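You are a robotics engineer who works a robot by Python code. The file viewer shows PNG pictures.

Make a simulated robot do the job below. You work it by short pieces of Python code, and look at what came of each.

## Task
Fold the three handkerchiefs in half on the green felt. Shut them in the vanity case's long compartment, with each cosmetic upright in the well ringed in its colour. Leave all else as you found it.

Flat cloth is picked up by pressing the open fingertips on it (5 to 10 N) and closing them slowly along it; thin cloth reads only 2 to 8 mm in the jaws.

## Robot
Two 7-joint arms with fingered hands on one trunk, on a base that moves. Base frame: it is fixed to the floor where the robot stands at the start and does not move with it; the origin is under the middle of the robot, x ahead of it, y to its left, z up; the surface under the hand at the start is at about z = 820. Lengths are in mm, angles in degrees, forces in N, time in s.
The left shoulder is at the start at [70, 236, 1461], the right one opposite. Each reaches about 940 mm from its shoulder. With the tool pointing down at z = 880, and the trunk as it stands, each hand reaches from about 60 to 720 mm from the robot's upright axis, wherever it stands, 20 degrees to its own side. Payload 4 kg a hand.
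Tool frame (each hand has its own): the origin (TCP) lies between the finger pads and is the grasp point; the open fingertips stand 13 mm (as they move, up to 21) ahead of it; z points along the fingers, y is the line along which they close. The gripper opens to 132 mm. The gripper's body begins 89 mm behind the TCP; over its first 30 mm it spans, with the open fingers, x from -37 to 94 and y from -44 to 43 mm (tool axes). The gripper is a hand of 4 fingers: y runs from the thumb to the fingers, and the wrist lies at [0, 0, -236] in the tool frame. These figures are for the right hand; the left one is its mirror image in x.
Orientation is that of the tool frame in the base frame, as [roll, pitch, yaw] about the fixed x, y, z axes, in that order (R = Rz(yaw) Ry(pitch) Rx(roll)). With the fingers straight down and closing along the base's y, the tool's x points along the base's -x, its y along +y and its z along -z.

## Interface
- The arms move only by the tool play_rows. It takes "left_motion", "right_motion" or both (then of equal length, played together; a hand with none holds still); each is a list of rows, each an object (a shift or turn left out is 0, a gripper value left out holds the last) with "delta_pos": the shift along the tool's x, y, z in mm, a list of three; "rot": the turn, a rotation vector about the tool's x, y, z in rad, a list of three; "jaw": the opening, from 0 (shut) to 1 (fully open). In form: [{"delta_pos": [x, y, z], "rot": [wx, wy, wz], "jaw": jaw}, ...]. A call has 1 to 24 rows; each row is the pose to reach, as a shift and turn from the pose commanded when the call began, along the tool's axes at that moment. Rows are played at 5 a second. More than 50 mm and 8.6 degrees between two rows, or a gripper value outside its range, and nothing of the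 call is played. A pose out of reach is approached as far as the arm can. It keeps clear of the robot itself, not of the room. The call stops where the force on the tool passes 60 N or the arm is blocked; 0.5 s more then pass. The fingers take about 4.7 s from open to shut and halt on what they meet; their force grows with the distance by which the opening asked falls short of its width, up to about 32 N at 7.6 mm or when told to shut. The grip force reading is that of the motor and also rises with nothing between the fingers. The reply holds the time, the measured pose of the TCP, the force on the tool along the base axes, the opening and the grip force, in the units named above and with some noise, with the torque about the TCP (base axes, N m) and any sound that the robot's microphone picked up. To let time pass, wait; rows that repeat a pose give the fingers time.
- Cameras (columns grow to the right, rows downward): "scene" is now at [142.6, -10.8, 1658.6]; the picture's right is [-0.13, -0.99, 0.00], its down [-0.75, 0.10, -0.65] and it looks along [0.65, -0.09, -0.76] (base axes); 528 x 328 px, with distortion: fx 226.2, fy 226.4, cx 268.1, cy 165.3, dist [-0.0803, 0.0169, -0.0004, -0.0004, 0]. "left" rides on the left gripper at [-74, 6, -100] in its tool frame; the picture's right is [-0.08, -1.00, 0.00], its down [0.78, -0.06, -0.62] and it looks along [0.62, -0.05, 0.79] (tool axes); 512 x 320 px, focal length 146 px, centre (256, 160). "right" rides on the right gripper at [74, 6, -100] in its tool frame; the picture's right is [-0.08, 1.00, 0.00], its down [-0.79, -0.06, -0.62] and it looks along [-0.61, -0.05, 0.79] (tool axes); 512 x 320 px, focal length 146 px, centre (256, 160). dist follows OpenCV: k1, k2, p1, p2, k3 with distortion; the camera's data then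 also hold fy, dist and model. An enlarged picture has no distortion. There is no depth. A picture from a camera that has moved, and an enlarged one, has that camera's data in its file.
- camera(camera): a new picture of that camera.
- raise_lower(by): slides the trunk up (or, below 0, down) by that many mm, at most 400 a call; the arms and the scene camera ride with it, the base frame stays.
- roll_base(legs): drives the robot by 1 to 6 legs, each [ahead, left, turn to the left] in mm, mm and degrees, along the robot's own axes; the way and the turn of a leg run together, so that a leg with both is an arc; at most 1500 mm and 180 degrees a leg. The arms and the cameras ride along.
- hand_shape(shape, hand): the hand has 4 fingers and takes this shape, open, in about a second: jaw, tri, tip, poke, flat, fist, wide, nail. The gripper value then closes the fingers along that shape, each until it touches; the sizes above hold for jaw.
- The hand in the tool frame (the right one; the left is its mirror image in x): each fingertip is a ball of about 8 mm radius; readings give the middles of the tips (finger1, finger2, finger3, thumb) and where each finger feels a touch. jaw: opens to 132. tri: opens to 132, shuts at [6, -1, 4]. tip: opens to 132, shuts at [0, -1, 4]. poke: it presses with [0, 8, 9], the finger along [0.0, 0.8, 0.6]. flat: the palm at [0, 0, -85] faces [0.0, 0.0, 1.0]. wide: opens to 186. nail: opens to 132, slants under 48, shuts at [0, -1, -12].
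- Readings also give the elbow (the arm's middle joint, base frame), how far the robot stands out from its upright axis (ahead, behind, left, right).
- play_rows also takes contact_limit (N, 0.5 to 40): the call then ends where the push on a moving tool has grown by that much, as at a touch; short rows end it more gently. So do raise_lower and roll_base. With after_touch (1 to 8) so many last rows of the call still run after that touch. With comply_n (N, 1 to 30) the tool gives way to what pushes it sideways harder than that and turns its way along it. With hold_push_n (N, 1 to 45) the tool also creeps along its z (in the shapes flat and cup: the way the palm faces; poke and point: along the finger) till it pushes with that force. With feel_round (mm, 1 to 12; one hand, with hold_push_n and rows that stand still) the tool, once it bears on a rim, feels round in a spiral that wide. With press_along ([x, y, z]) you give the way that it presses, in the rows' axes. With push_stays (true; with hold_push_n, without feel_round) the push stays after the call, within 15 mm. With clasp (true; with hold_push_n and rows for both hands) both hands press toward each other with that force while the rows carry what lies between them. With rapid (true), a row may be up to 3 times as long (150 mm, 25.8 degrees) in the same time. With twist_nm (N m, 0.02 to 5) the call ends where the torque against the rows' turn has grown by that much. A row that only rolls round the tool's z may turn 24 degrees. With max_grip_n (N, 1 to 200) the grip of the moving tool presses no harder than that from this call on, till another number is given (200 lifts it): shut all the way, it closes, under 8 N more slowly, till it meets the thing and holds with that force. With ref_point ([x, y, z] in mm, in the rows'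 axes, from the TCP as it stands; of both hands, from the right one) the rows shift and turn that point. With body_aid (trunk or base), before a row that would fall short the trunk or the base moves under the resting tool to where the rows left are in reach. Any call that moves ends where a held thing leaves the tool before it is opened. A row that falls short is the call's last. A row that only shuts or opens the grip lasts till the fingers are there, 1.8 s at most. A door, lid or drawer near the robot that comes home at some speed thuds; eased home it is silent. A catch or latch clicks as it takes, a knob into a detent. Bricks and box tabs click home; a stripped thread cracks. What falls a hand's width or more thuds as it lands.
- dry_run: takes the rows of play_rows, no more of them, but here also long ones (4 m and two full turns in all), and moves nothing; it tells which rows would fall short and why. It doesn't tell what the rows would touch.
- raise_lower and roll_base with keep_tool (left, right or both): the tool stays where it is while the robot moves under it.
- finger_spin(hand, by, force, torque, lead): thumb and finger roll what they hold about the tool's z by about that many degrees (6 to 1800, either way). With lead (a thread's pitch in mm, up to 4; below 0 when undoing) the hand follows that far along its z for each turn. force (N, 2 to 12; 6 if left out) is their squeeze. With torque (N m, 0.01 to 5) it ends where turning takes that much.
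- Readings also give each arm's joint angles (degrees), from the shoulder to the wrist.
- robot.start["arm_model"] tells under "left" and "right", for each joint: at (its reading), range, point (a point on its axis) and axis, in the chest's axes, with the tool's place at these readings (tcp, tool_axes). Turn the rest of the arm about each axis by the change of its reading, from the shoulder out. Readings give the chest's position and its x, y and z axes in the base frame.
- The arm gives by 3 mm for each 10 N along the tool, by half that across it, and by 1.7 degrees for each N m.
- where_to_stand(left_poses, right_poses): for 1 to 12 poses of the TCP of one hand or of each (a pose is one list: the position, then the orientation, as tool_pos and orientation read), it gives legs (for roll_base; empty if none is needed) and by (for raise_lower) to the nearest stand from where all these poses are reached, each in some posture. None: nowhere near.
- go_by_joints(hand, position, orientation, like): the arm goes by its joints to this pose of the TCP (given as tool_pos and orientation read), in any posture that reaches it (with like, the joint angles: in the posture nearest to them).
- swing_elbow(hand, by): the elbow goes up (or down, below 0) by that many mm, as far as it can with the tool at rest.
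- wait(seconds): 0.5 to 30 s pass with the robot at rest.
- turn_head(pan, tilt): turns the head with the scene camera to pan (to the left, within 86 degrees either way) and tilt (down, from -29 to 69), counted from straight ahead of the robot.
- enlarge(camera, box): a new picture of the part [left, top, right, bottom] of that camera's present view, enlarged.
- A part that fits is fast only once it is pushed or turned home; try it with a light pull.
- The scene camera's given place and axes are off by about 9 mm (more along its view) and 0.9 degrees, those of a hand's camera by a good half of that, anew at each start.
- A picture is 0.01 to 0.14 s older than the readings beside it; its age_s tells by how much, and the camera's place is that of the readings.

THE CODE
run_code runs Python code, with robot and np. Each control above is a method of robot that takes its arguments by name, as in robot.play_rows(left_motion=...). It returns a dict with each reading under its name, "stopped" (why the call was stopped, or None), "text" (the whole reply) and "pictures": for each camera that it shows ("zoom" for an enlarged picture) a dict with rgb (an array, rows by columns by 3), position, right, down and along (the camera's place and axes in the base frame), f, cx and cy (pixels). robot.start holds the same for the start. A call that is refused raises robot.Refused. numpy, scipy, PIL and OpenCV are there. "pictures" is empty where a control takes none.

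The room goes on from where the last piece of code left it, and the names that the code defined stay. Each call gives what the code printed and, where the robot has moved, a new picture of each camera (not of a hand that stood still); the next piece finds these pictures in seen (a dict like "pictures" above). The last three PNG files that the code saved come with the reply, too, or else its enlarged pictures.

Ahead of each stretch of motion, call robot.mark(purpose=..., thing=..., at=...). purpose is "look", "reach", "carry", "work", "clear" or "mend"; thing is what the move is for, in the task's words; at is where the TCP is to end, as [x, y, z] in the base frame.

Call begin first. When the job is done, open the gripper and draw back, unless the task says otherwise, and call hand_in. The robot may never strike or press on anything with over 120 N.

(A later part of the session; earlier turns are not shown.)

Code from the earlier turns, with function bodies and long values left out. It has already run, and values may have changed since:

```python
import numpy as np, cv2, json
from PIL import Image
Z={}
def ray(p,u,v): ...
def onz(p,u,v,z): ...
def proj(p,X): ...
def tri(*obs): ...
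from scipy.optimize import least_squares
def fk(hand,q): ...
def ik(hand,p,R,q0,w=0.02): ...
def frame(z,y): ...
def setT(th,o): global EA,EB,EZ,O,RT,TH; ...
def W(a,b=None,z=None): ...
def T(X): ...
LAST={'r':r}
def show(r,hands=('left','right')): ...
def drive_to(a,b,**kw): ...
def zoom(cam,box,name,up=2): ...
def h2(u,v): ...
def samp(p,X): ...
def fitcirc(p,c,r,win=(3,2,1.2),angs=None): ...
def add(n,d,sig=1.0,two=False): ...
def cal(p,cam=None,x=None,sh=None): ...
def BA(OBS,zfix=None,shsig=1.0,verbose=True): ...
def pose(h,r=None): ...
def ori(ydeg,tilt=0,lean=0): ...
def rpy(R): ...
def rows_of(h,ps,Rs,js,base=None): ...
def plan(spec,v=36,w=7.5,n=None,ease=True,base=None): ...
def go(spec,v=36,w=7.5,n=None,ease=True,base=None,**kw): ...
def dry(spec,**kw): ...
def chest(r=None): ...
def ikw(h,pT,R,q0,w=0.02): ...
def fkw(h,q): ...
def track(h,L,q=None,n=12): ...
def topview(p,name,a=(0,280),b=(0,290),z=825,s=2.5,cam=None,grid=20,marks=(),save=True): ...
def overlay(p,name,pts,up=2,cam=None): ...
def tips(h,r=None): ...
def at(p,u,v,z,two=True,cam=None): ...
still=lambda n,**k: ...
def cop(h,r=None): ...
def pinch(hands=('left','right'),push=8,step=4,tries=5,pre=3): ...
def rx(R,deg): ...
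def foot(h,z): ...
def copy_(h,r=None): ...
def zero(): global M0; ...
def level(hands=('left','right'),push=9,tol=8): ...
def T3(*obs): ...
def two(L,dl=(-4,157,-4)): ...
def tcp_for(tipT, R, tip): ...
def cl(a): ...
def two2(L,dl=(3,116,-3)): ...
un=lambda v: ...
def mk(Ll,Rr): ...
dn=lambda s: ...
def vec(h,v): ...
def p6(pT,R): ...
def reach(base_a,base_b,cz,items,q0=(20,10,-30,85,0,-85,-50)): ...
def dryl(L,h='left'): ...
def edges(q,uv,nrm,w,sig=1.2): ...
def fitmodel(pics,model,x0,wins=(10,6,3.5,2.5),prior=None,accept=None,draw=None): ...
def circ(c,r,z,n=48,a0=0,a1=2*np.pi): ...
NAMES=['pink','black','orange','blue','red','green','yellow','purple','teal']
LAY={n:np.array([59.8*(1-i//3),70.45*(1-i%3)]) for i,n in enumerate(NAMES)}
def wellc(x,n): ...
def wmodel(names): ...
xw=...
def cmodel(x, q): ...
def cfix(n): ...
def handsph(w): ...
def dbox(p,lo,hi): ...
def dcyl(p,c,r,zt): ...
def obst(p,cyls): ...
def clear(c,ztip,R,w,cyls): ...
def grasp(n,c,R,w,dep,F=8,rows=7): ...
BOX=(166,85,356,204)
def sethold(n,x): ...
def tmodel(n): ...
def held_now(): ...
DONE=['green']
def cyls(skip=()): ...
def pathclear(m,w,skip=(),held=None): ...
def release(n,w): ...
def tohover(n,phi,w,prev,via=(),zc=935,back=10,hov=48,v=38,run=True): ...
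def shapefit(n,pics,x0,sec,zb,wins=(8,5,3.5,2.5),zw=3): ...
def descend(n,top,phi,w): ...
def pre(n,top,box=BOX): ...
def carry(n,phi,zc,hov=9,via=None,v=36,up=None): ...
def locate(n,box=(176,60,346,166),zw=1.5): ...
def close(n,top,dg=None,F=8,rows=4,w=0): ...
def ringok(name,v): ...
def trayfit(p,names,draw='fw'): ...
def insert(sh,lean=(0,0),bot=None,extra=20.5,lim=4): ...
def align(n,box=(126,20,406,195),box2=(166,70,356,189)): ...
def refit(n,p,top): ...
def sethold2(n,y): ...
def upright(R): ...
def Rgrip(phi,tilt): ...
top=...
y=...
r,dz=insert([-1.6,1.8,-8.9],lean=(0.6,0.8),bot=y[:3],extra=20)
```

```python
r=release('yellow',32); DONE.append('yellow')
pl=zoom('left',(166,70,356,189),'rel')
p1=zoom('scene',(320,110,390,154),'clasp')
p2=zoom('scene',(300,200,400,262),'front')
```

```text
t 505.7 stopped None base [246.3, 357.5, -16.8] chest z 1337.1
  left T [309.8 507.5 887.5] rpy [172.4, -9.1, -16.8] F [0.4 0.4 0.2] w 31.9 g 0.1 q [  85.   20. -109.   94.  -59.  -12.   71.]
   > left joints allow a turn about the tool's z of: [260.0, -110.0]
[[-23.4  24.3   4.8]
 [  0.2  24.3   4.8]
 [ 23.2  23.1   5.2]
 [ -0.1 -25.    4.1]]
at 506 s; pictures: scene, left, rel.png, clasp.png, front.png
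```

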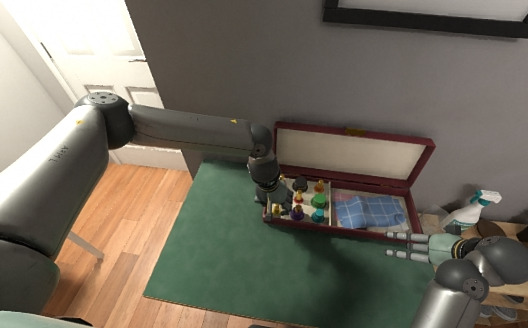

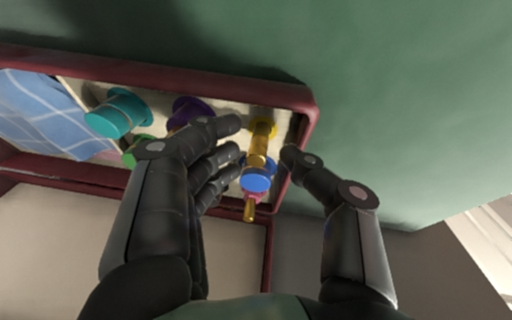

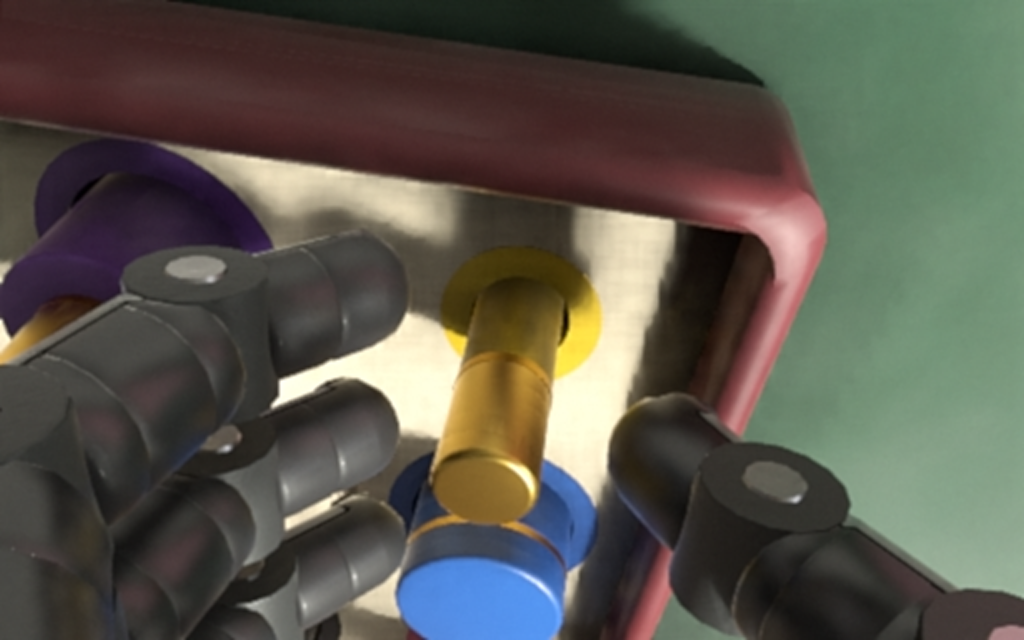

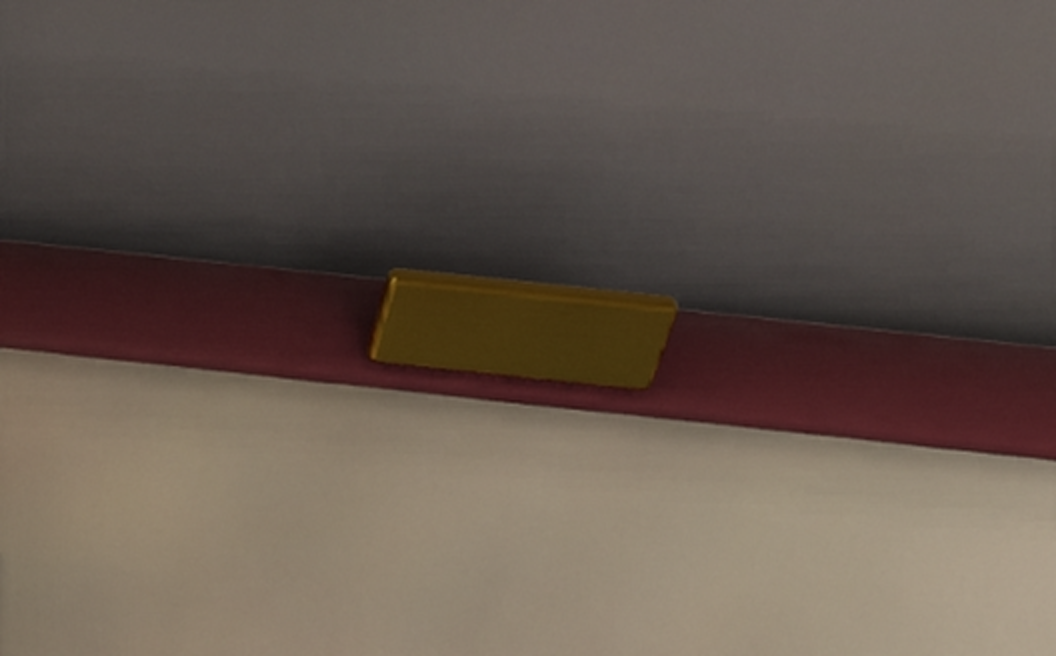

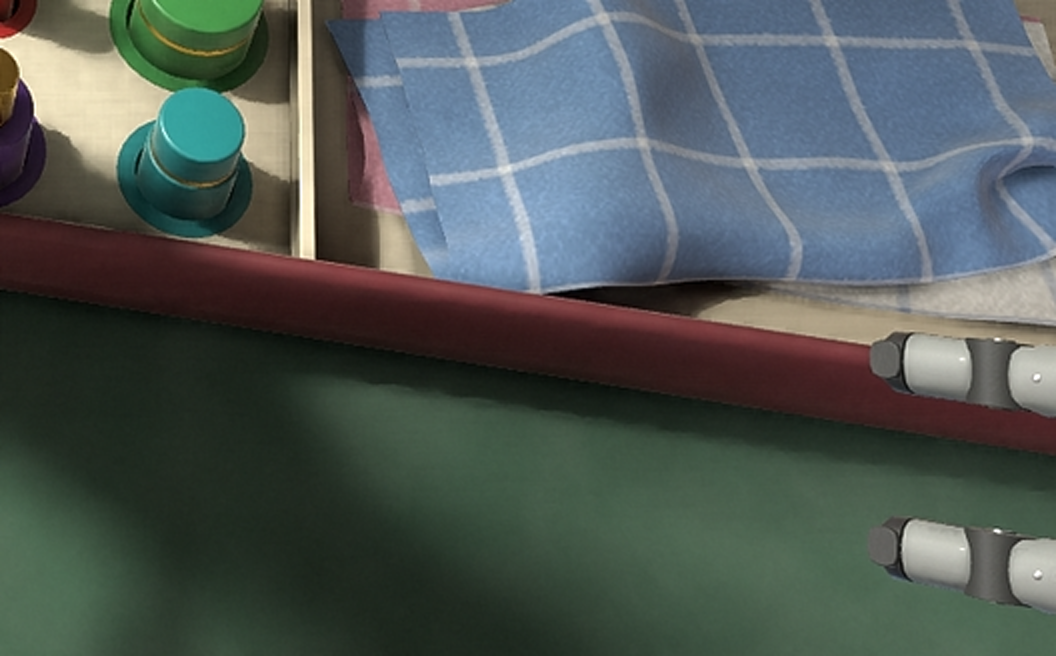

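```python
def caseT(l,x=None):
    x=xw if x is None else x; l=np.atleast_2d(np.array(l,float)); c,s=np.cos(np.radians(x[3])),np.sin(np.radians(x[3]))
    return np.c_[x[0]+c*l[:,0]-s*l[:,1],x[1]+s*l[:,0]+c*l[:,1],l[:,2]]
def lidT(u,th,h=(96,867),x=None):
    # u: (r along the lid from the hinge, ly, t above the rim plane)
    u=np.atleast_2d(np.array(u,float)); c,s=np.cos(np.radians(th)),np.sin(np.radians(th))
    return caseT(np.c_[h[0]-u[:,0]*c+u[:,2]*s,u[:,1],h[1]+u[:,0]*s+u[:,2]*c],x)
pc=zoom('scene',(250,110,450,245),'case2')
pts=list(caseT([[-96,115,866],[96,115,866],[96,-400,866],[-96,-400,866],[-96,115,822]]))
for th in (97,):
    pts+=list(lidT([[0,115,0],[192,115,0],[192,-400,0],[0,-400,0],[192,115,43],[192,-400,43],[192,-117,2],[192,-167,2],[214,-117,2],[214,-167,2]],th))
overlay(pc,'ov',[W(p) for p in pts])
q=cal(Z['clasp'])
for nm,(u,v) in dict(bl=(370,358),br=(650,387),tl=(392,278),tr=(678,306),tlb=(394,268),trb=(676,296)).items():
    o=T(np.array(q['position'])); X=at(Z['clasp'],u,v,1000); d=(X-o)/np.linalg.norm(X-o)
    print(nm,[ (o+d*(a-o[0])/d[0]).round(1).tolist() for a in (490,495,500)])
```

```text
bl [[490.0, 319.5, 1072.5], [495.0, 318.1, 1068.5], [500.0, 316.8, 1064.5]]
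br [[490.0, 261.1, 1071.5], [495.0, 259.2, 1067.5], [500.0, 257.4, 1063.5]]
tl [[490.0, 320.2, 1094.1], [495.0, 318.9, 1090.3], [500.0, 317.5, 1086.5]]
tr [[490.0, 262.1, 1093.3], [495.0, 260.2, 1089.5], [500.0, 258.4, 1085.7]]
tlb [[490.0, 320.5, 1096.7], [495.0, 319.1, 1092.9], [500.0, 317.8, 1089.2]]
trb [[490.0, 263.3, 1095.8], [495.0, 261.4, 1092.0], [500.0, 259.6, 1088.2]]
at 506 s; pictures: case2.png, ov.png
```

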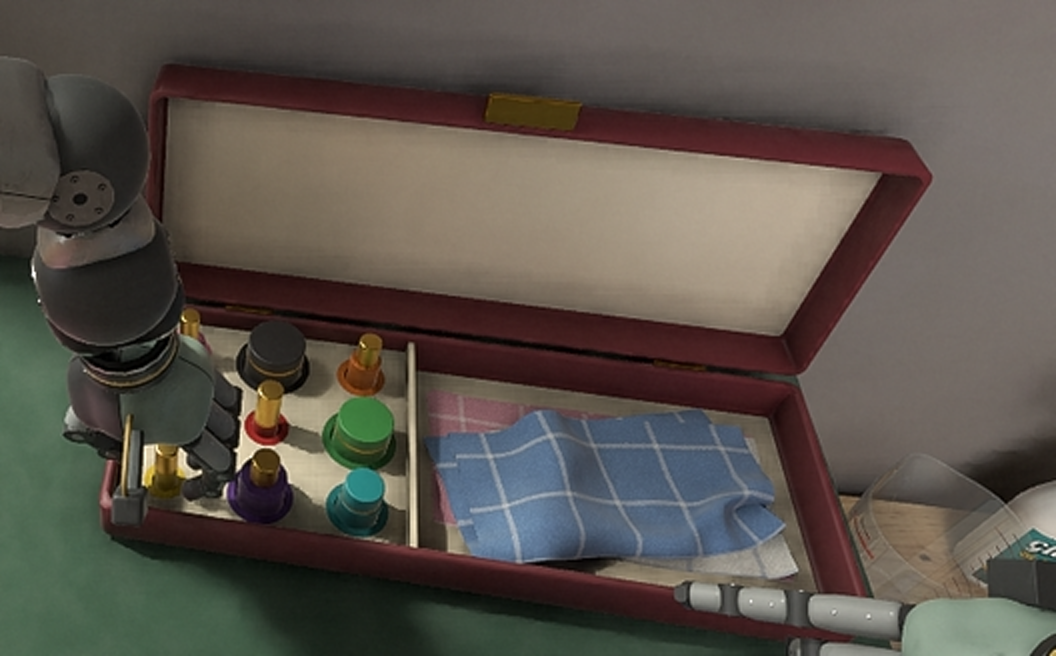

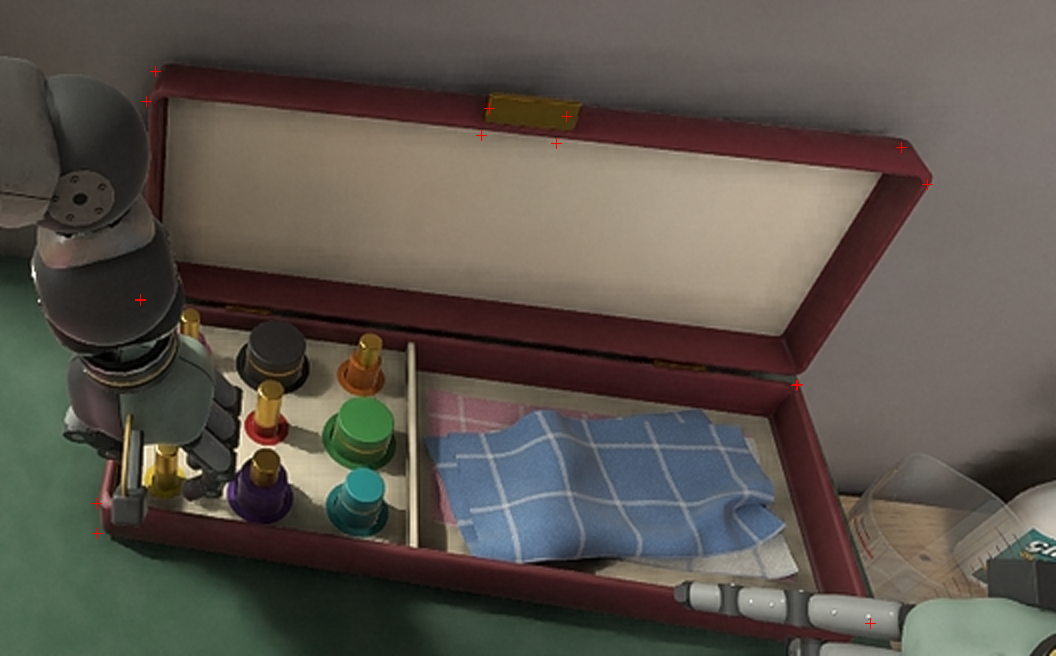

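```python
for u,v in ((2,256),(60,260)): print('felt/wall',at(Z['case'],u,v,821.5).round(1))
print('right table/wall',at(Z['case'],850,497,820).round(1))
# fit lid to the scene picture taken with the arm out of the way
def seg(a,b,n=14,m=.06): t=np.linspace(m,1-m,n)[:,None]; return np.array(a,float)*(1-t)+np.array(b,float)*t
P={'rimTL':(151,88),'rimTR':(937,178),'rimBL':(143,288),'rimBR':(802,376),'backTL':(166,60),'backTR':(915,137),'caseBL':(143,298),'caseFL':(100,499),'caseBR':(799,378)}
q=cal(Z['case'])
def mod(x):
    hx,hz,th,L,D,yl,yr,fx=x
    l=lidT([[L,yl,0],[L,yr,0],[0,yl,0],[0,yr,0],[L,yl,D],[L,yr,D]],th,(hx,hz)); c=caseT([[fx+L,yl,866],[fx,yl,866],[fx+L,yr,866]])
    return np.vstack([l,c])
obs=np.array([h2(*v) for v in P.values()])
f=least_squares(lambda x:np.r_[(proj(q,W(mod(x)))-obs).ravel(),(x[0]-x[7]-x[3])*.3,(x[1]-867)*.2],[97,867,97,192,43,115,-400,-96]); print(f.x.round(1),np.abs(f.fun).max().round(1)); print(mod(f.x).round(0))
def tabpose(th,tau,r=205,t=9,ly=-146): 
    R=ori(-1.4,tau); return tcp_for(lidT([r,ly,t],th,(98,867))[0],R,[0,-.7,4.5]),R
L=[(np.array([330,220,1060.]),ori(40,34)),(tabpose(97,38)[0]+[-15,0,45],ori(-1.4,38))]+[tabpose(th,tau) for th,tau in ((97,38),(75,38),(55,38),(35,50),(15,65),(0,75))]
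q7=track('right',L)
dryl(L,'right')
```

```text
felt/wall [542.5 688.4 821.5]
felt/wall [545.3 634.6 821.5]
right table/wall [393.9  -4.5 820. ]
[ 100.4  871.3   95.5  193.6   42.6  112.5 -401.   -94.3] 2.7
[[ 497.  547. 1064.]
 [ 484.   33. 1064.]
 [ 478.  547.  871.]
 [ 466.   34.  871.]
 [ 539.  546. 1060.]
 [ 527.   32. 1060.]
 [ 477.  547.  866.]
 [ 284.  552.  866.]
 [ 465.   34.  866.]]
right [ 330.  220. 1060.] [  13.   13.  -10.  128.   28. -107.  -53.] 0.5 elbow [ -51.  160. 1013.]
right [ 486.264  288.04  1118.352] [ 39.   6. -21.  98.  39. -99. -16.] 0.1 elbow [  84.  209. 1086.]
right [ 501.264  288.04  1073.352] [ 35.   1. -17.  93.  38. -91. -19.] 0.1 elbow [  69.  233. 1072.]
right [ 423.005  289.905 1071.321] [ 28.  12. -26. 111.  41. -99. -12.] 0.1 elbow [  30.  175. 1048.]
right [ 357.178  291.473 1044.065] [ 20.  20. -32. 122.  43. -99.  -4.] 0.1 elbow [ -18.  129. 1034.]
right [303.861 292.725 995.384] [  7.  33. -45. 131.  50. -74.   5.] 0.7 elbow [ -98.   63. 1037.]
right [270.164 293.51  931.287] [ -5.  37. -54. 124.  56. -39.  11.] 0.1 elbow [-164.   45. 1042.]
right [260.469 293.731 877.841] [ -8.  34. -58. 109.  57. -17.  20.] 0.1 elbow [-179.   58. 1035.]
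every row is in reach
at 506 s; pictures: scene
```

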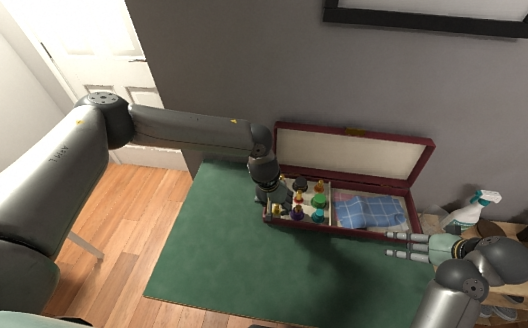

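```python
pL,RL=pose('left'); sL=T(pL)
robot.mark(purpose='reach',thing="vanity case's lid",at=W(tabpose(96,38)[0]).tolist())
r=robot.hand_shape(shape='jaw',hand='right'); show(r,['right'])
spec={'left':[(sL+[0,0,34],RL),(np.array([262,610,955.]),RL),(np.array([215,700,965.]),RL)],
      'right':[(np.array([215,115,975.]),ori(80,29),100),(np.array([350,220,1075.]),ori(32,35),34),(np.array([477,286,1113.]),ori(-1.4,38),34)]}
m=plan(spec,n=21)
for i,w_ in enumerate(m['right_motion']): w_['jaw']=34/132
tx=robot.dry_run(**m)['text']; print(len(m['right_motion']),tx.split('\n')[0],pathclear(m,32,skip=('yellow',)))
if 'every row is in reach' in tx:
    r=robot.play_rows(**m); show(r)
    zoom('scene',(258,160,350,232),'wells'); zoom('right',(126,40,386,260),'tab')
```

```text
t 506.6 stopped None base [246.3, 357.6, -16.8] chest z 1337.1
  right T [199.6  98.7 948.9] rpy [-179.9, 27.8, 162.8] F [ 0.1 -1.1  0.9] w 131.8 g 0.1 q [  -7.  -10.   24.  135.   31. -101. -145.]
21 every row is in reach (12.8, 'left', 0)
t 511.5 stopped None base [246.3, 357.5, -16.8] chest z 1336.2
  left T [214.6 700.5 964.8] rpy [172.4, -9.1, -16.8] F [0.4 0.2 0.1] w 32.1 g 0.1 q [  95.   59. -110.  127.  -65.  -12.   64.]
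  right T [ 477.2  287.2 1113.4] rpy [142.0, -0.8, 71.5] F [ 0.5 -1.4  0.9] w 34.5 g 0.0 q [  36.    7.  -21.  102.   34. -100.  -11.]
   > left joints allow a turn about the tool's z of: [240.0, -110.0]
   > right joints allow a turn about the tool's z of: [210.0, -230.0]
at 511 s; pictures: scene, right, left, wells.png, tab.png
```

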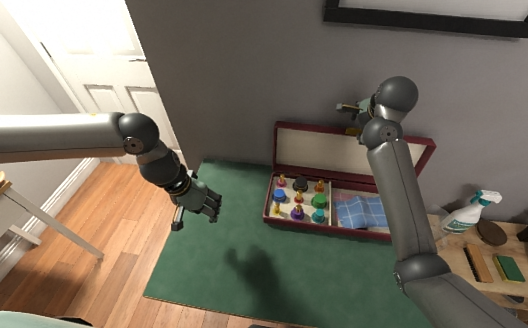

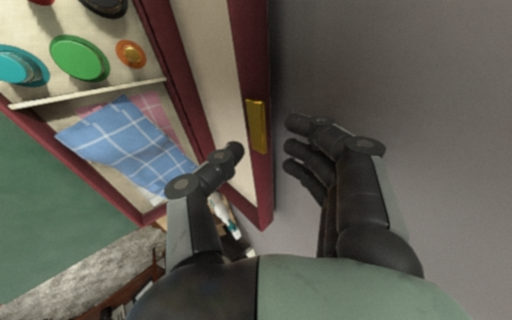

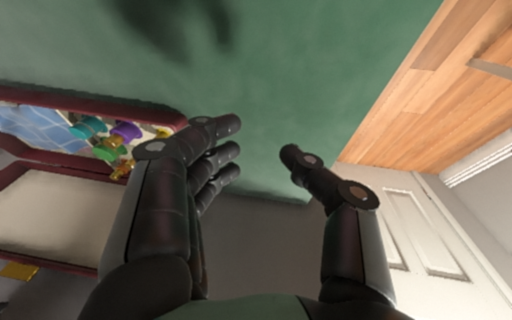

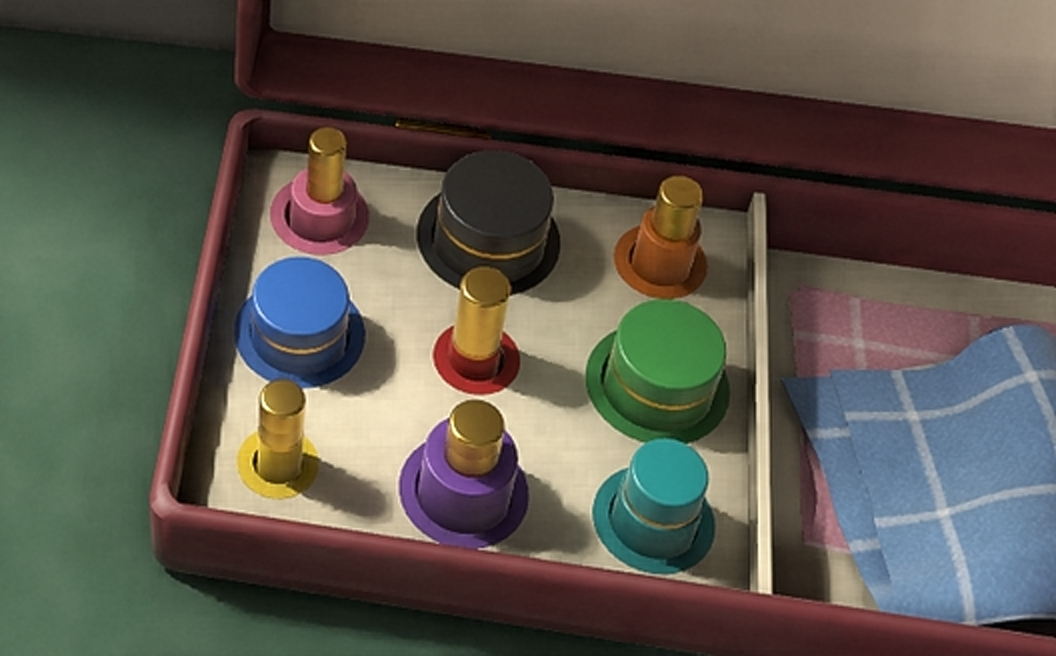

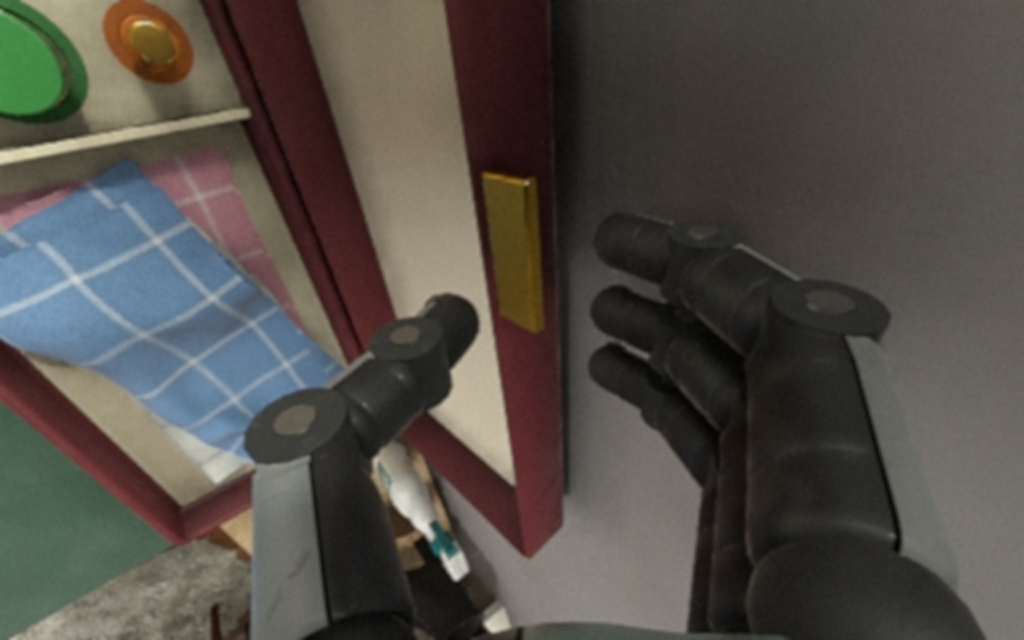

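```python
ps=Z['wells']
xs=trayfit(ps,NAMES)
def allm(x,q): return sum([tmodel(n)(np.r_[wellc(xs,n)-[0,0,18],0,0],q) for n in LAY],[])
q=cal(ps); im=cv2.resize(q['rgb'],None,fx=2,fy=2,interpolation=cv2.INTER_CUBIC)
for c_ in allm(None,q):
    for u in proj(q,W(c_)): cv2.circle(im,(int(round(u[0]*2+.5)),int(round(u[1]*2+.5))),1,(255,0,0),-1)
zoom('right',(30,70,230,220),'hk'); zoom('right',(216,85,326,175),'tab2')
Image.fromarray(im).save('seat.png')
```

```text
tray offset [ 0.3 -0.2 -0.5  0. ] 0.17 231 of 234
at 511 s; pictures: hk.png, tab2.png, seat.png
```

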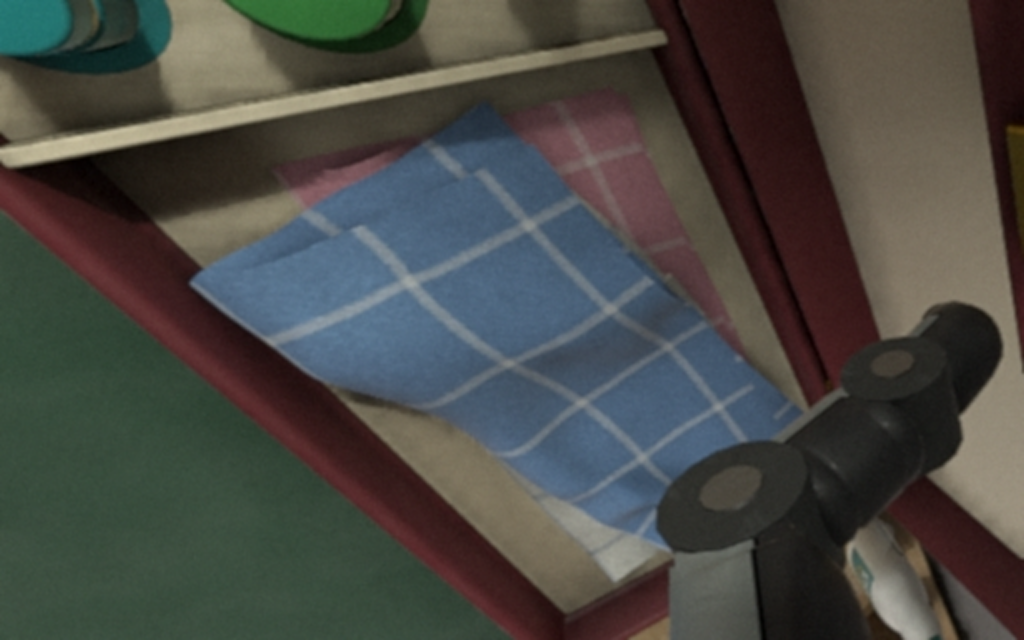

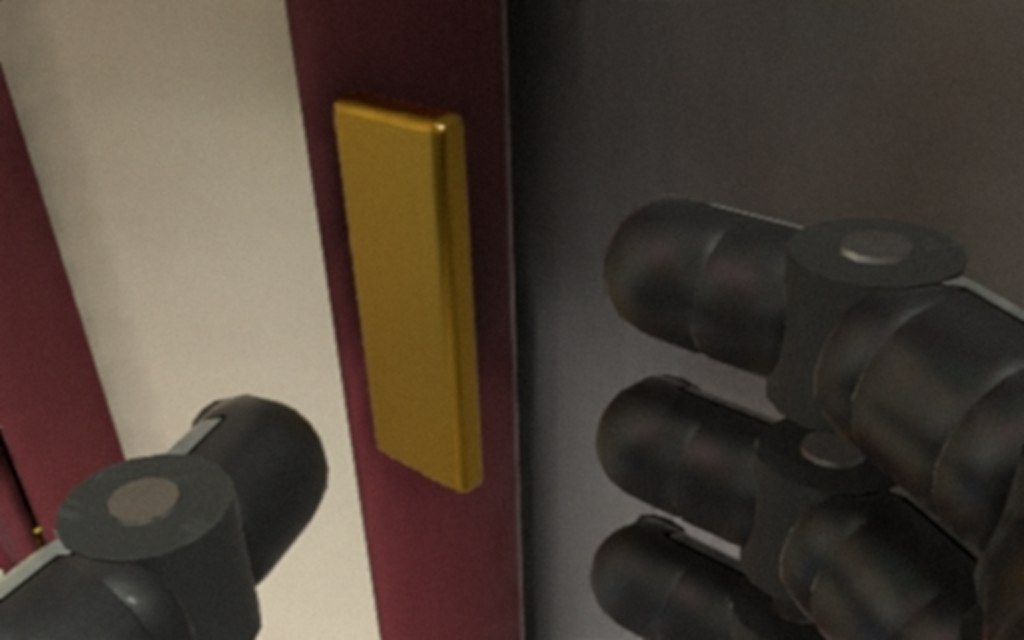

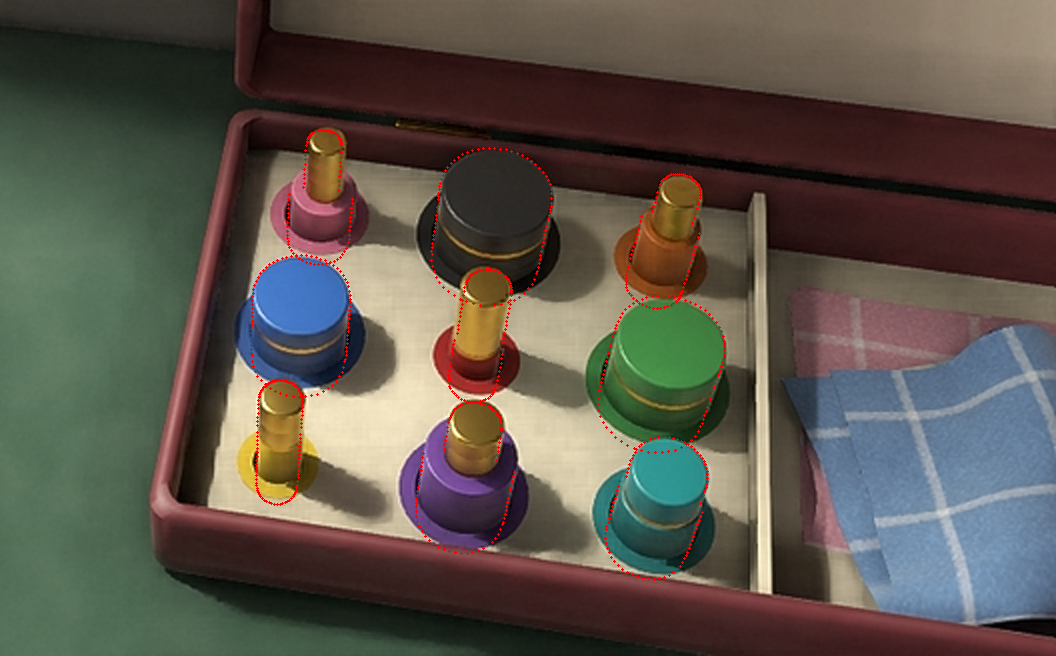

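```python
qr=cal(Z['tab2']); qs=cal(Z['clasp']); qc=cal(Z['case']); qw=cal(Z['tab'])
obsR=np.array([h2(*v) for v in [(333,101),(439,121),(464,115),(376,451),(463,494),(484,485)]])
obsS=np.array([h2(*v) for v in [(369,359),(391,277),(394,268),(651,388),(679,306),(677,296)]])
def tabpts(x):
    hx,hz,th,L,D,yl,yr,fx,t0,tt,tl,tw=x[:12]; yc=(yl+yr)/2
    return lidT([[L,yc+tw/2,t0],[L+tl,yc+tw/2,t0],[L+tl,yc+tw/2,t0+tt],[L,yc-tw/2,t0],[L+tl,yc-tw/2,t0],[L+tl,yc-tw/2,t0+tt]],th,(hx,hz))
def dline(q,A,B,pts):
    u=proj(q,W(np.array([A,B]))); n=np.array([u[1,1]-u[0,1],u[0,0]-u[1,0]]); n/=np.linalg.norm(n); return (np.array([h2(*p) for p in pts])-u[0])@n
def res(x):
    d=x[12:15]; hx,hz,th,L,D,yl,yr,fx=x[:8]; ln=lambda r,t,y0=-100,y1=-200:lidT([[r,y0,t],[r,y1,t]],th,(hx,hz))
    return np.r_[(proj(qc,W(mod(x[:8])))-obs).ravel()*.6,(proj(qs,W(tabpts(x)))-obsS).ravel()*.5,(proj(qr,W(tabpts(x)+d))-obsR).ravel(),
        dline(qr,*(ln(L-1,1)+d),[(286,0),(380,640)]),dline(qr,*(ln(L-1,D-1)+d),[(505,0),(523,640)]),dline(qs,*ln(L-1,D-1),[(0,240),(1056,347)])*.5,
        (hx-fx-L)*.5,(hz-867)*.5,(fx+96)*.5,d*.05]
f=least_squares(res,[98,867,96,193,43,113,-400,-96,7,4,24,60,0,0,0]); XL=f.x
print(dict(zip('hx hz th L D yl yr fx t0 tt tl tw da db dz'.split(),XL.round(1).tolist()))); print(f.fun.round(1))
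print('tab in right cam coords',(tabpts(XL)+XL[12:]).round(1))
p0,R0=pose('right'); tp=np.array(LAST['r']['right_fingertips']); print(tp)
im=cv2.resize(qr['rgb'],None,fx=2,fy=2,interpolation=cv2.INTER_CUBIC)
for t_ in tp:
    X=p0+R0@t_; v=X-np.array(qr['position']); v/=np.linalg.norm(v); e1=np.cross(v,[0,0,1]); e1/=np.linalg.norm(e1); e2=np.cross(v,e1)
    for u in proj(qr,np.array([X+8*(e1*np.cos(a)+e2*np.sin(a)) for a in np.arange(0,6.28,.15)])): cv2.circle(im,(int(u[0]*2+1),int(u[1]*2+1)),1,(255,0,0),-1)
for u in proj(qr,W(tabpts(XL)+XL[12:])): cv2.circle(im,(int(u[0]*2+1),int(u[1]*2+1)),3,(0,255,0),-1)
Image.fromarray(im).save('tf.png')
xr=trayfit(zoom('right',(0,0,200,125),'rtray'),NAMES)
```

```text
{'hx': 102.0, 'hz': 868.3, 'th': 95.6, 'L': 197.3, 'D': 43.7, 'yl': 110.8, 'yr': -403.6, 'fx': -95.8, 't0': 5.7, 'tt': 4.4, 'tl': 21.5, 'tw': 58.9, 'da': -1.6, 'db': 2.0, 'dz': 1.4}
[ 1.   0.3  1.5 -1.7  1.3  0.9  0.5 -0.1 -0.8 -0.9  0.4 -1.   1.2 -1.4  0.9  0.9  1.   0.  -0.4  0.8  0.2  0.3 -0.9 -0.2 -0.8  0.8 -0.2  0.4 -0.4  0.  -0.5
 -0.4 -0.2  1.  -0.7 -0.6  0.9 -0.3  1.2  0.9  0.  -0.7  0.2 -0.3  0.9 -0.7 -0.5 -0.5  0.3  0.7  0.1 -0.1  0.1  0.1]
tab in right cam coords [[ 497.5  319.3 1065.5]
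 [ 499.6  319.2 1087. ]
 [ 504.   319.1 1086.5]
 [ 496.1  260.4 1065.5]
 [ 498.2  260.3 1087. ]
 [ 502.6  260.2 1086.5]]
[[ 23.3  25.3   4.6]
 [  0.2  24.7   5. ]
 [-22.9  24.9   4.6]
 [  0.  -25.8   3.8]]
tray offset [-0.2  4.3  0.5  0.6] 0.1 128 of 128
at 511 s; pictures: tf.png, rtray.png, fw.png
```

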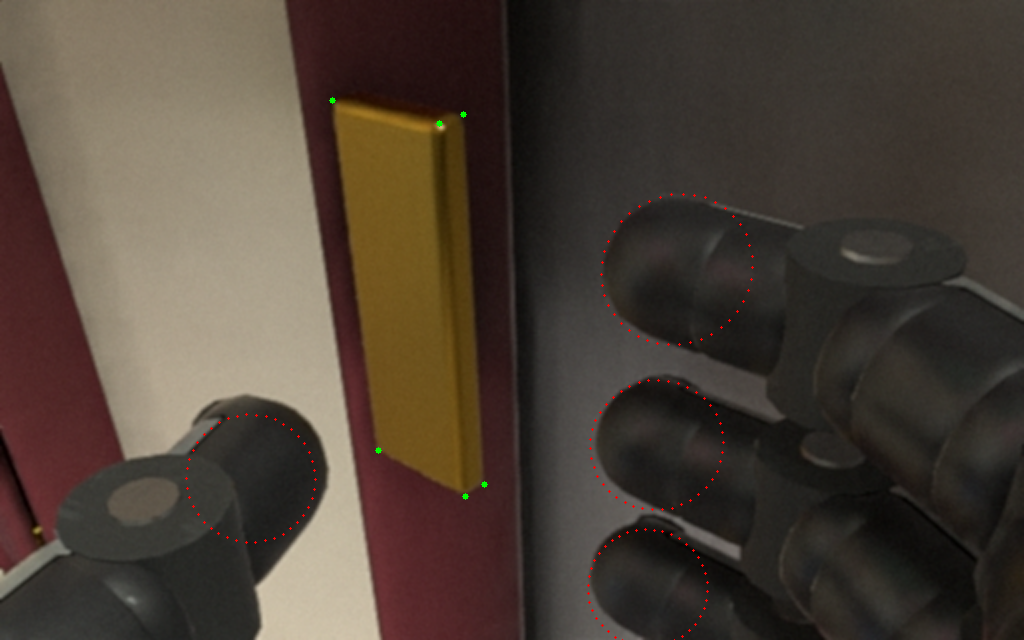

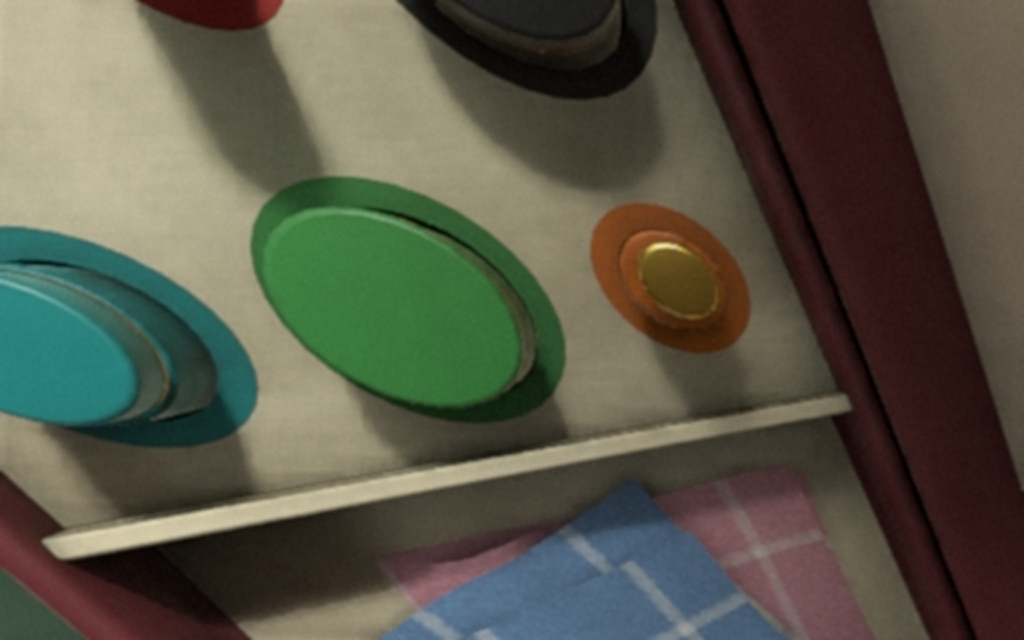

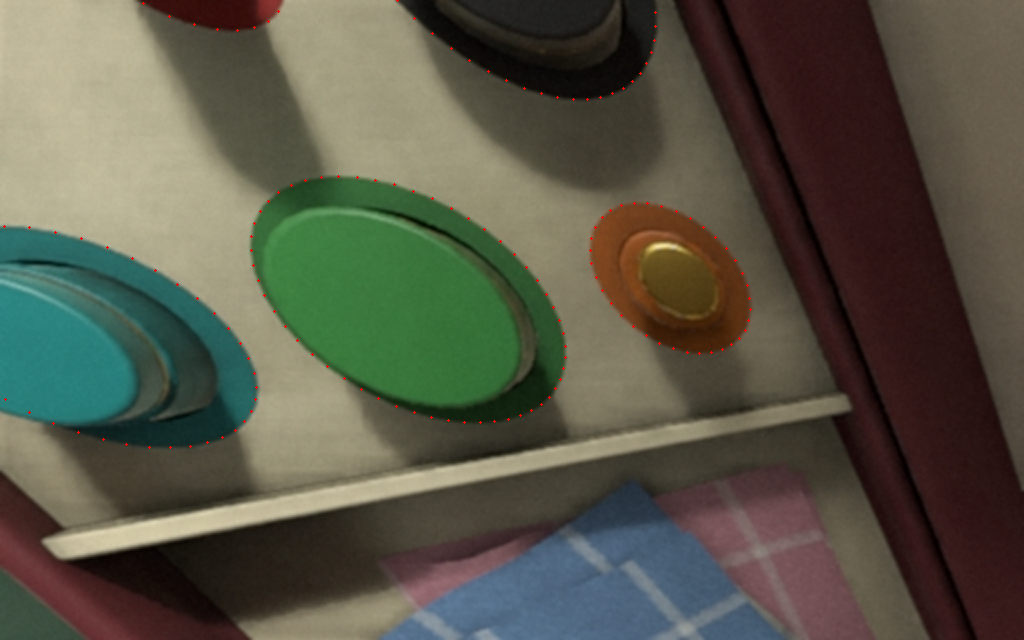

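```python
p0,R0=pose('right')
for nm,(u,v) in dict(thumb_mid=(294,420),thumb_dist=(404,337)).items():
    o=R0.T@(np.array(qw['position'])-p0); X=R0.T@(W(at(Z['tab'],u,v,1000))-p0); d=X-o; print(nm,(o+d*(11-o[0])/d[0]).round(1))
HX=(101.5,868.); LL=197.3; TH0=95.6; YC=(XL[5]+XL[6])/2; DR=XL[12:15].copy()
def fork(th,tau,rf,w,gap=0.):
    R=ori(-1.4,tau); f=lidT([LL+rf,YC,10.1+8+gap],th,HX)[0]+DR
    return tcp_for(f,R,[0,w/2+7.7,4.8]),R,w
s=T(p0); g=fork(TH0,38,14,32,gap=3.5); print(s.round(1),g[0].round(1))
m=plan({'right':[(g[0]+[-1,0,26],g[1],32),g]},v=20)
robot.mark(purpose='reach',thing="vanity case's lid",at=W(g[0]).tolist())
r=robot.play_rows(**m); show(r,['right'])
p=zoom('right',(196,80,346,195),'tab3')
```

```text
thumb_mid [ 11.  -50.7 -42.7]
thumb_dist [ 11.  -33.1 -15.6]
[ 477.2  287.2 1113.4] [ 492.   290.  1066.8]
t 512.8 stopped None base [246.3, 357.6, -16.8] chest z 1336.2
  right T [ 492.2  290.1 1067. ] rpy [141.9, -0.8, 72.0] F [ 0.4 -1.2  1.2] w 32.8 g 0.1 q [ 33.   3. -17.  98.  33. -92. -14.]
   > right joints allow a turn about the tool's z of: [230.0, -250.0]
at 513 s; pictures: scene, right, tab3.png
```

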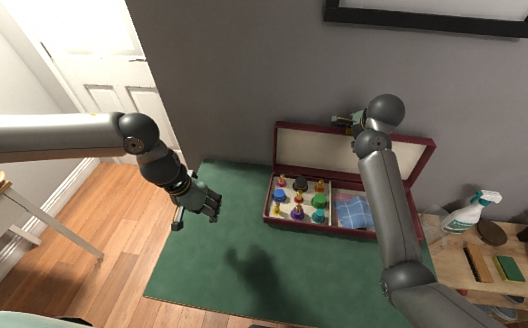

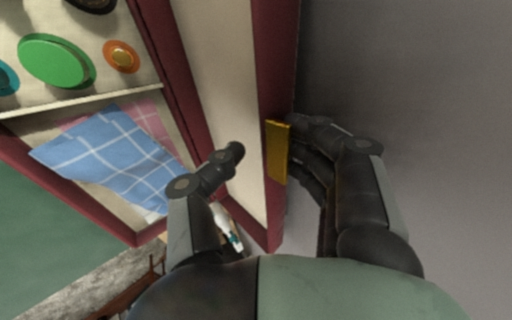

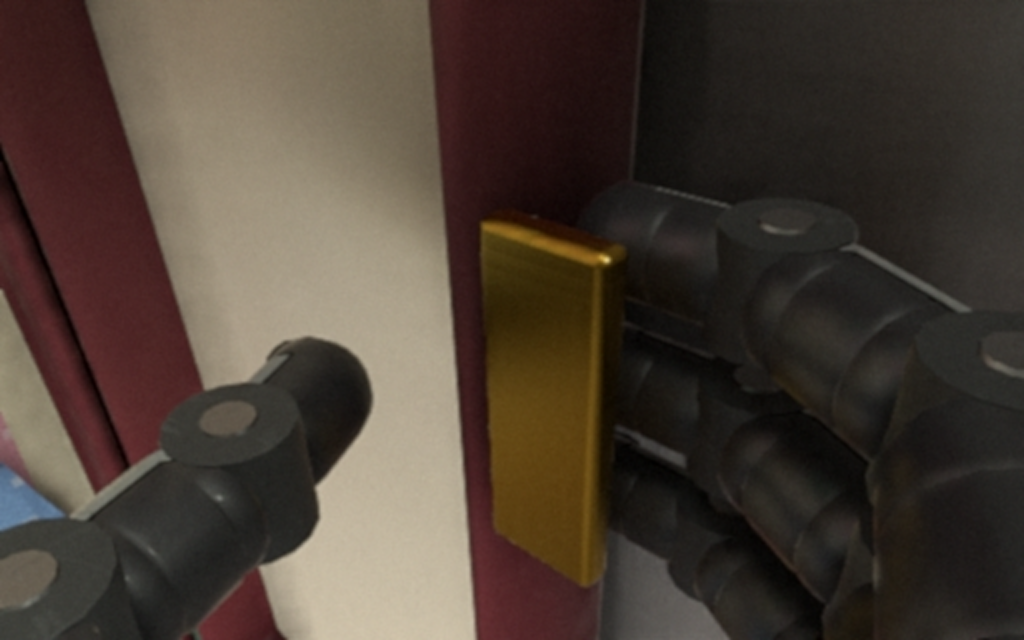

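```python
print(T3(('tab2',333,101,True),('tab3',481,221,True)),T3(('tab2',439,121,True),('tab3',606,255,True)),T3(('tab2',463,494,True),('tab3',586,588,True)))
def tau_of(th): return float(np.interp(th,[8,55],[70,38]))
def rf_of(th): return float(np.interp(th,[0,30,52,75,95.6],[10,13,15,16.5,14]))
def w_of(th): return float(np.interp(th,[70,75,80,85,90,95.6],[12.5,13.5,17,21,26,31]))
def arc(ths):
    P_=[fork(th,tau_of(th),rf_of(th),w_of(th)) for th in ths]
    return rows_of('right',[W(p) for p,R,w in P_],[R for p,R,w in P_],[w/132 for p,R,w in P_]),P_
rows,P_=arc([95.3,93.5,91,88,85,82,79,76,73,70,66.5,63,59.5,56.5,55])
tx=robot.dry_run(right_motion=rows)['text']; print(tx.split('\n')[0])
if 'every row is in reach' in tx:
    robot.mark(purpose='work',thing="vanity case's lid",at=W(fork(0,70,10,12.5)[0]).tolist())
    r=robot.play_rows(right_motion=rows,contact_limit=8); show(r,['right']); print(P_[-1][0].round(1),r['right_fingertips'])
    p=zoom('right',(196,80,346,195),'tab4')
```

```text
(array([ 493.6,  321. , 1071.8]), [0.2, 0.2]) (array([ 497.5,  320.2, 1089.5]), [0.2, 0.2]) (array([ 497. ,  261.7, 1087.9]), [0.1, 0.1])
every row is in reach
t 519.2 stopped None base [246.3, 357.6, -16.8] chest z 1337.2
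  right T [ 349.8  292.6 1049.2] rpy [142.0, -0.8, 72.1] F [ 0.7 -1.2  1.3] w 14.1 g 0.1 q [  18.   21.  -31.  126.   38. -100.   -0.]
   > right joints allow a turn about the tool's z of: [180.0, -200.0]
[ 350.5  293.3 1049.1] [[23.6, 14.8, 5.1], [-0.7, 14.8, 4.8], [-22.3, 15.0, 3.9], [-0.3, -16.2, 3.3]]
at 519 s; pictures: scene, right, tab4.png
```

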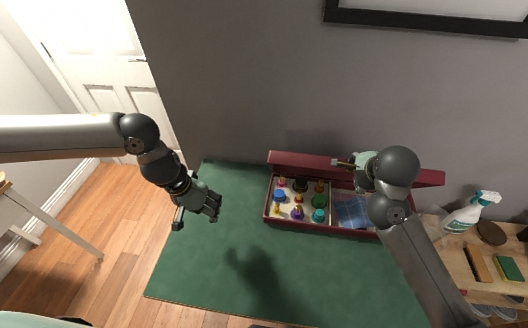

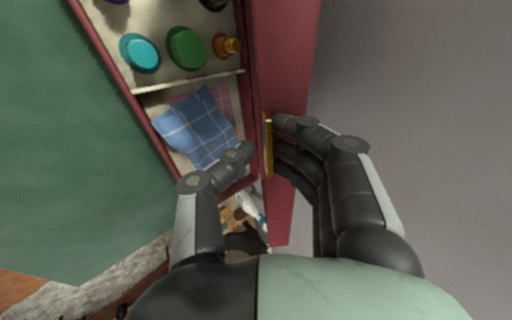

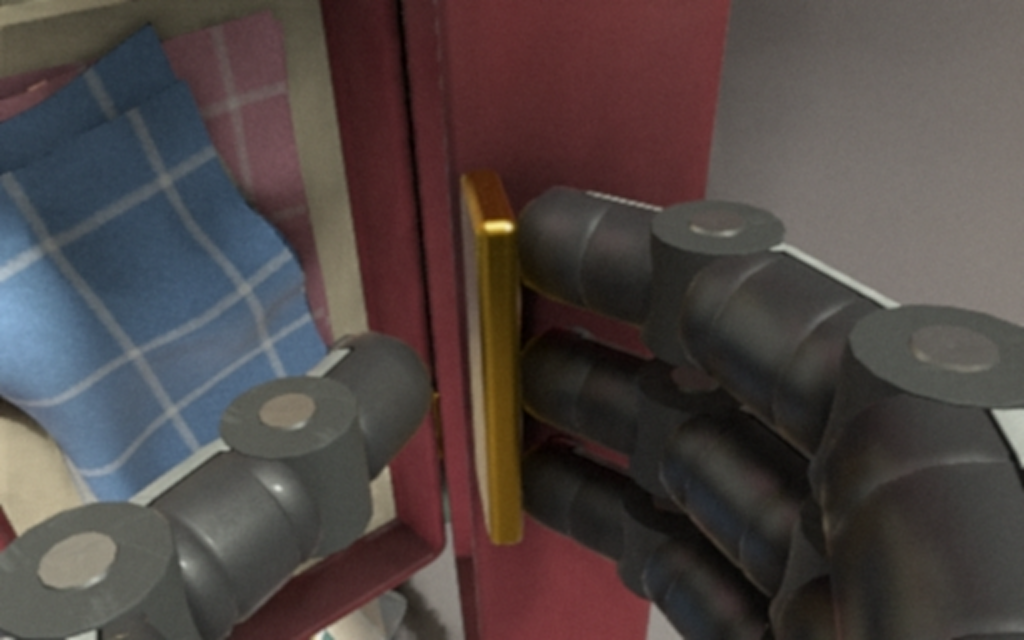

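```python
def tabfit(name,pts,th0,tw=58.9):
    q=cal(Z[name]); o=np.array([h2(*v) for v in pts])
    def P3(x):
        th,dr,dy=x; return lidT([[LL+dr,YC+dy+tw/2,5.7],[LL+dr,YC+dy+tw/2,10.1],[LL+dr+21.5,YC+dy+tw/2,5.7],[LL+dr+21.5,YC+dy+tw/2,10.1],[LL+dr+21.5,YC+dy-tw/2,5.7],[LL+dr+21.5,YC+dy-tw/2,10.1]],th,HX)+DR
    f=least_squares(lambda x:(proj(q,W(P3(x)))-o).ravel(),[th0,0,0]); print('angle, radial, along',f.x.round(1),f.fun.round(1)); return f.x
tabfit('tab4',[(461,177),(497,170),(482,226),(516,223),(491,544),(523,541)],55)
rows,P_=arc([53.5,50,45.5,41,36,31,26,21,16.5,12.5,9.5,7.5,6.5])
print(robot.dry_run(right_motion=rows)['text'].split('\n')[0])
p,R,w=fork(0,70,10,12.5); print(p.round(1),'thumb knuckle low',(p+RT.T@R@np.array([0,-47.5,-40]))[2]-12.5)
```

```text
angle, radial, along [55.3 -2.  -1.8] [ 2.9 -1.6 -1.   0.4 -0.9  0.5 -1.6  0.4  2.5 -0.1 -1.1  0.2]
every row is in reach
[255.  295.7 876.1] thumb knuckle low 832.6327944775333
at 519 s; pictures: scene
```

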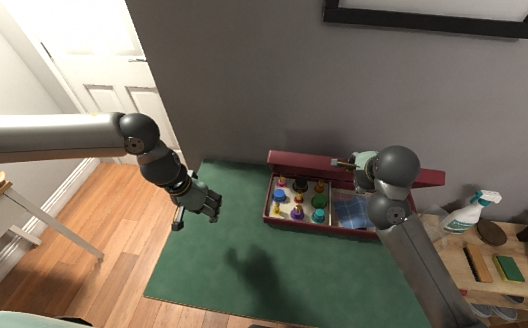

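```python
LL=195.8
rows,P_=arc([53.5,50,45.5,41,36,31,26,21,16.5,12.5,9.5,7.5,6.5])
r=robot.play_rows(right_motion=rows,contact_limit=8); show(r,['right']); print(P_[-1][0].round(1),r['right_fingertips'])
p=zoom('right',(196,80,346,195),'tab5')
```

```text
t 523.0 stopped stopped in row 6 (right hand): the force on the tool changed by as much as was asked; the commanded pose now lies on the row's line, as far along as the tool got base [246.3, 357.5, -16.8] chest z 1337.2
  right T [ 299.1  293.9 1000. ] rpy [128.8, -1.4, 71.8] F [-3.8 -2.1  3.4] w 12.3 g 0.1 q [ 19.  45. -62. 133.  50. -76.  23.]
   > right_touch: [-, [-2.7, 11.8, 13.5], [-25.5, 13.5, 13.6], -]
   > right joints allow a turn about the tool's z of: [170.0, -360.0]
   > stopped in row 6 (right hand): the force on the tool changed by as much as was asked; the commanded pose now lies on the row's line, as far along as the tool got
[259.2 295.6 899.3] [[22.5, 14.2, 5.0], [-1.3, 14.1, 4.6], [-22.6, 13.7, 4.3], [-0.3, -16.2, 3.3]]
at 523 s; pictures: scene, right, tab5.png
```

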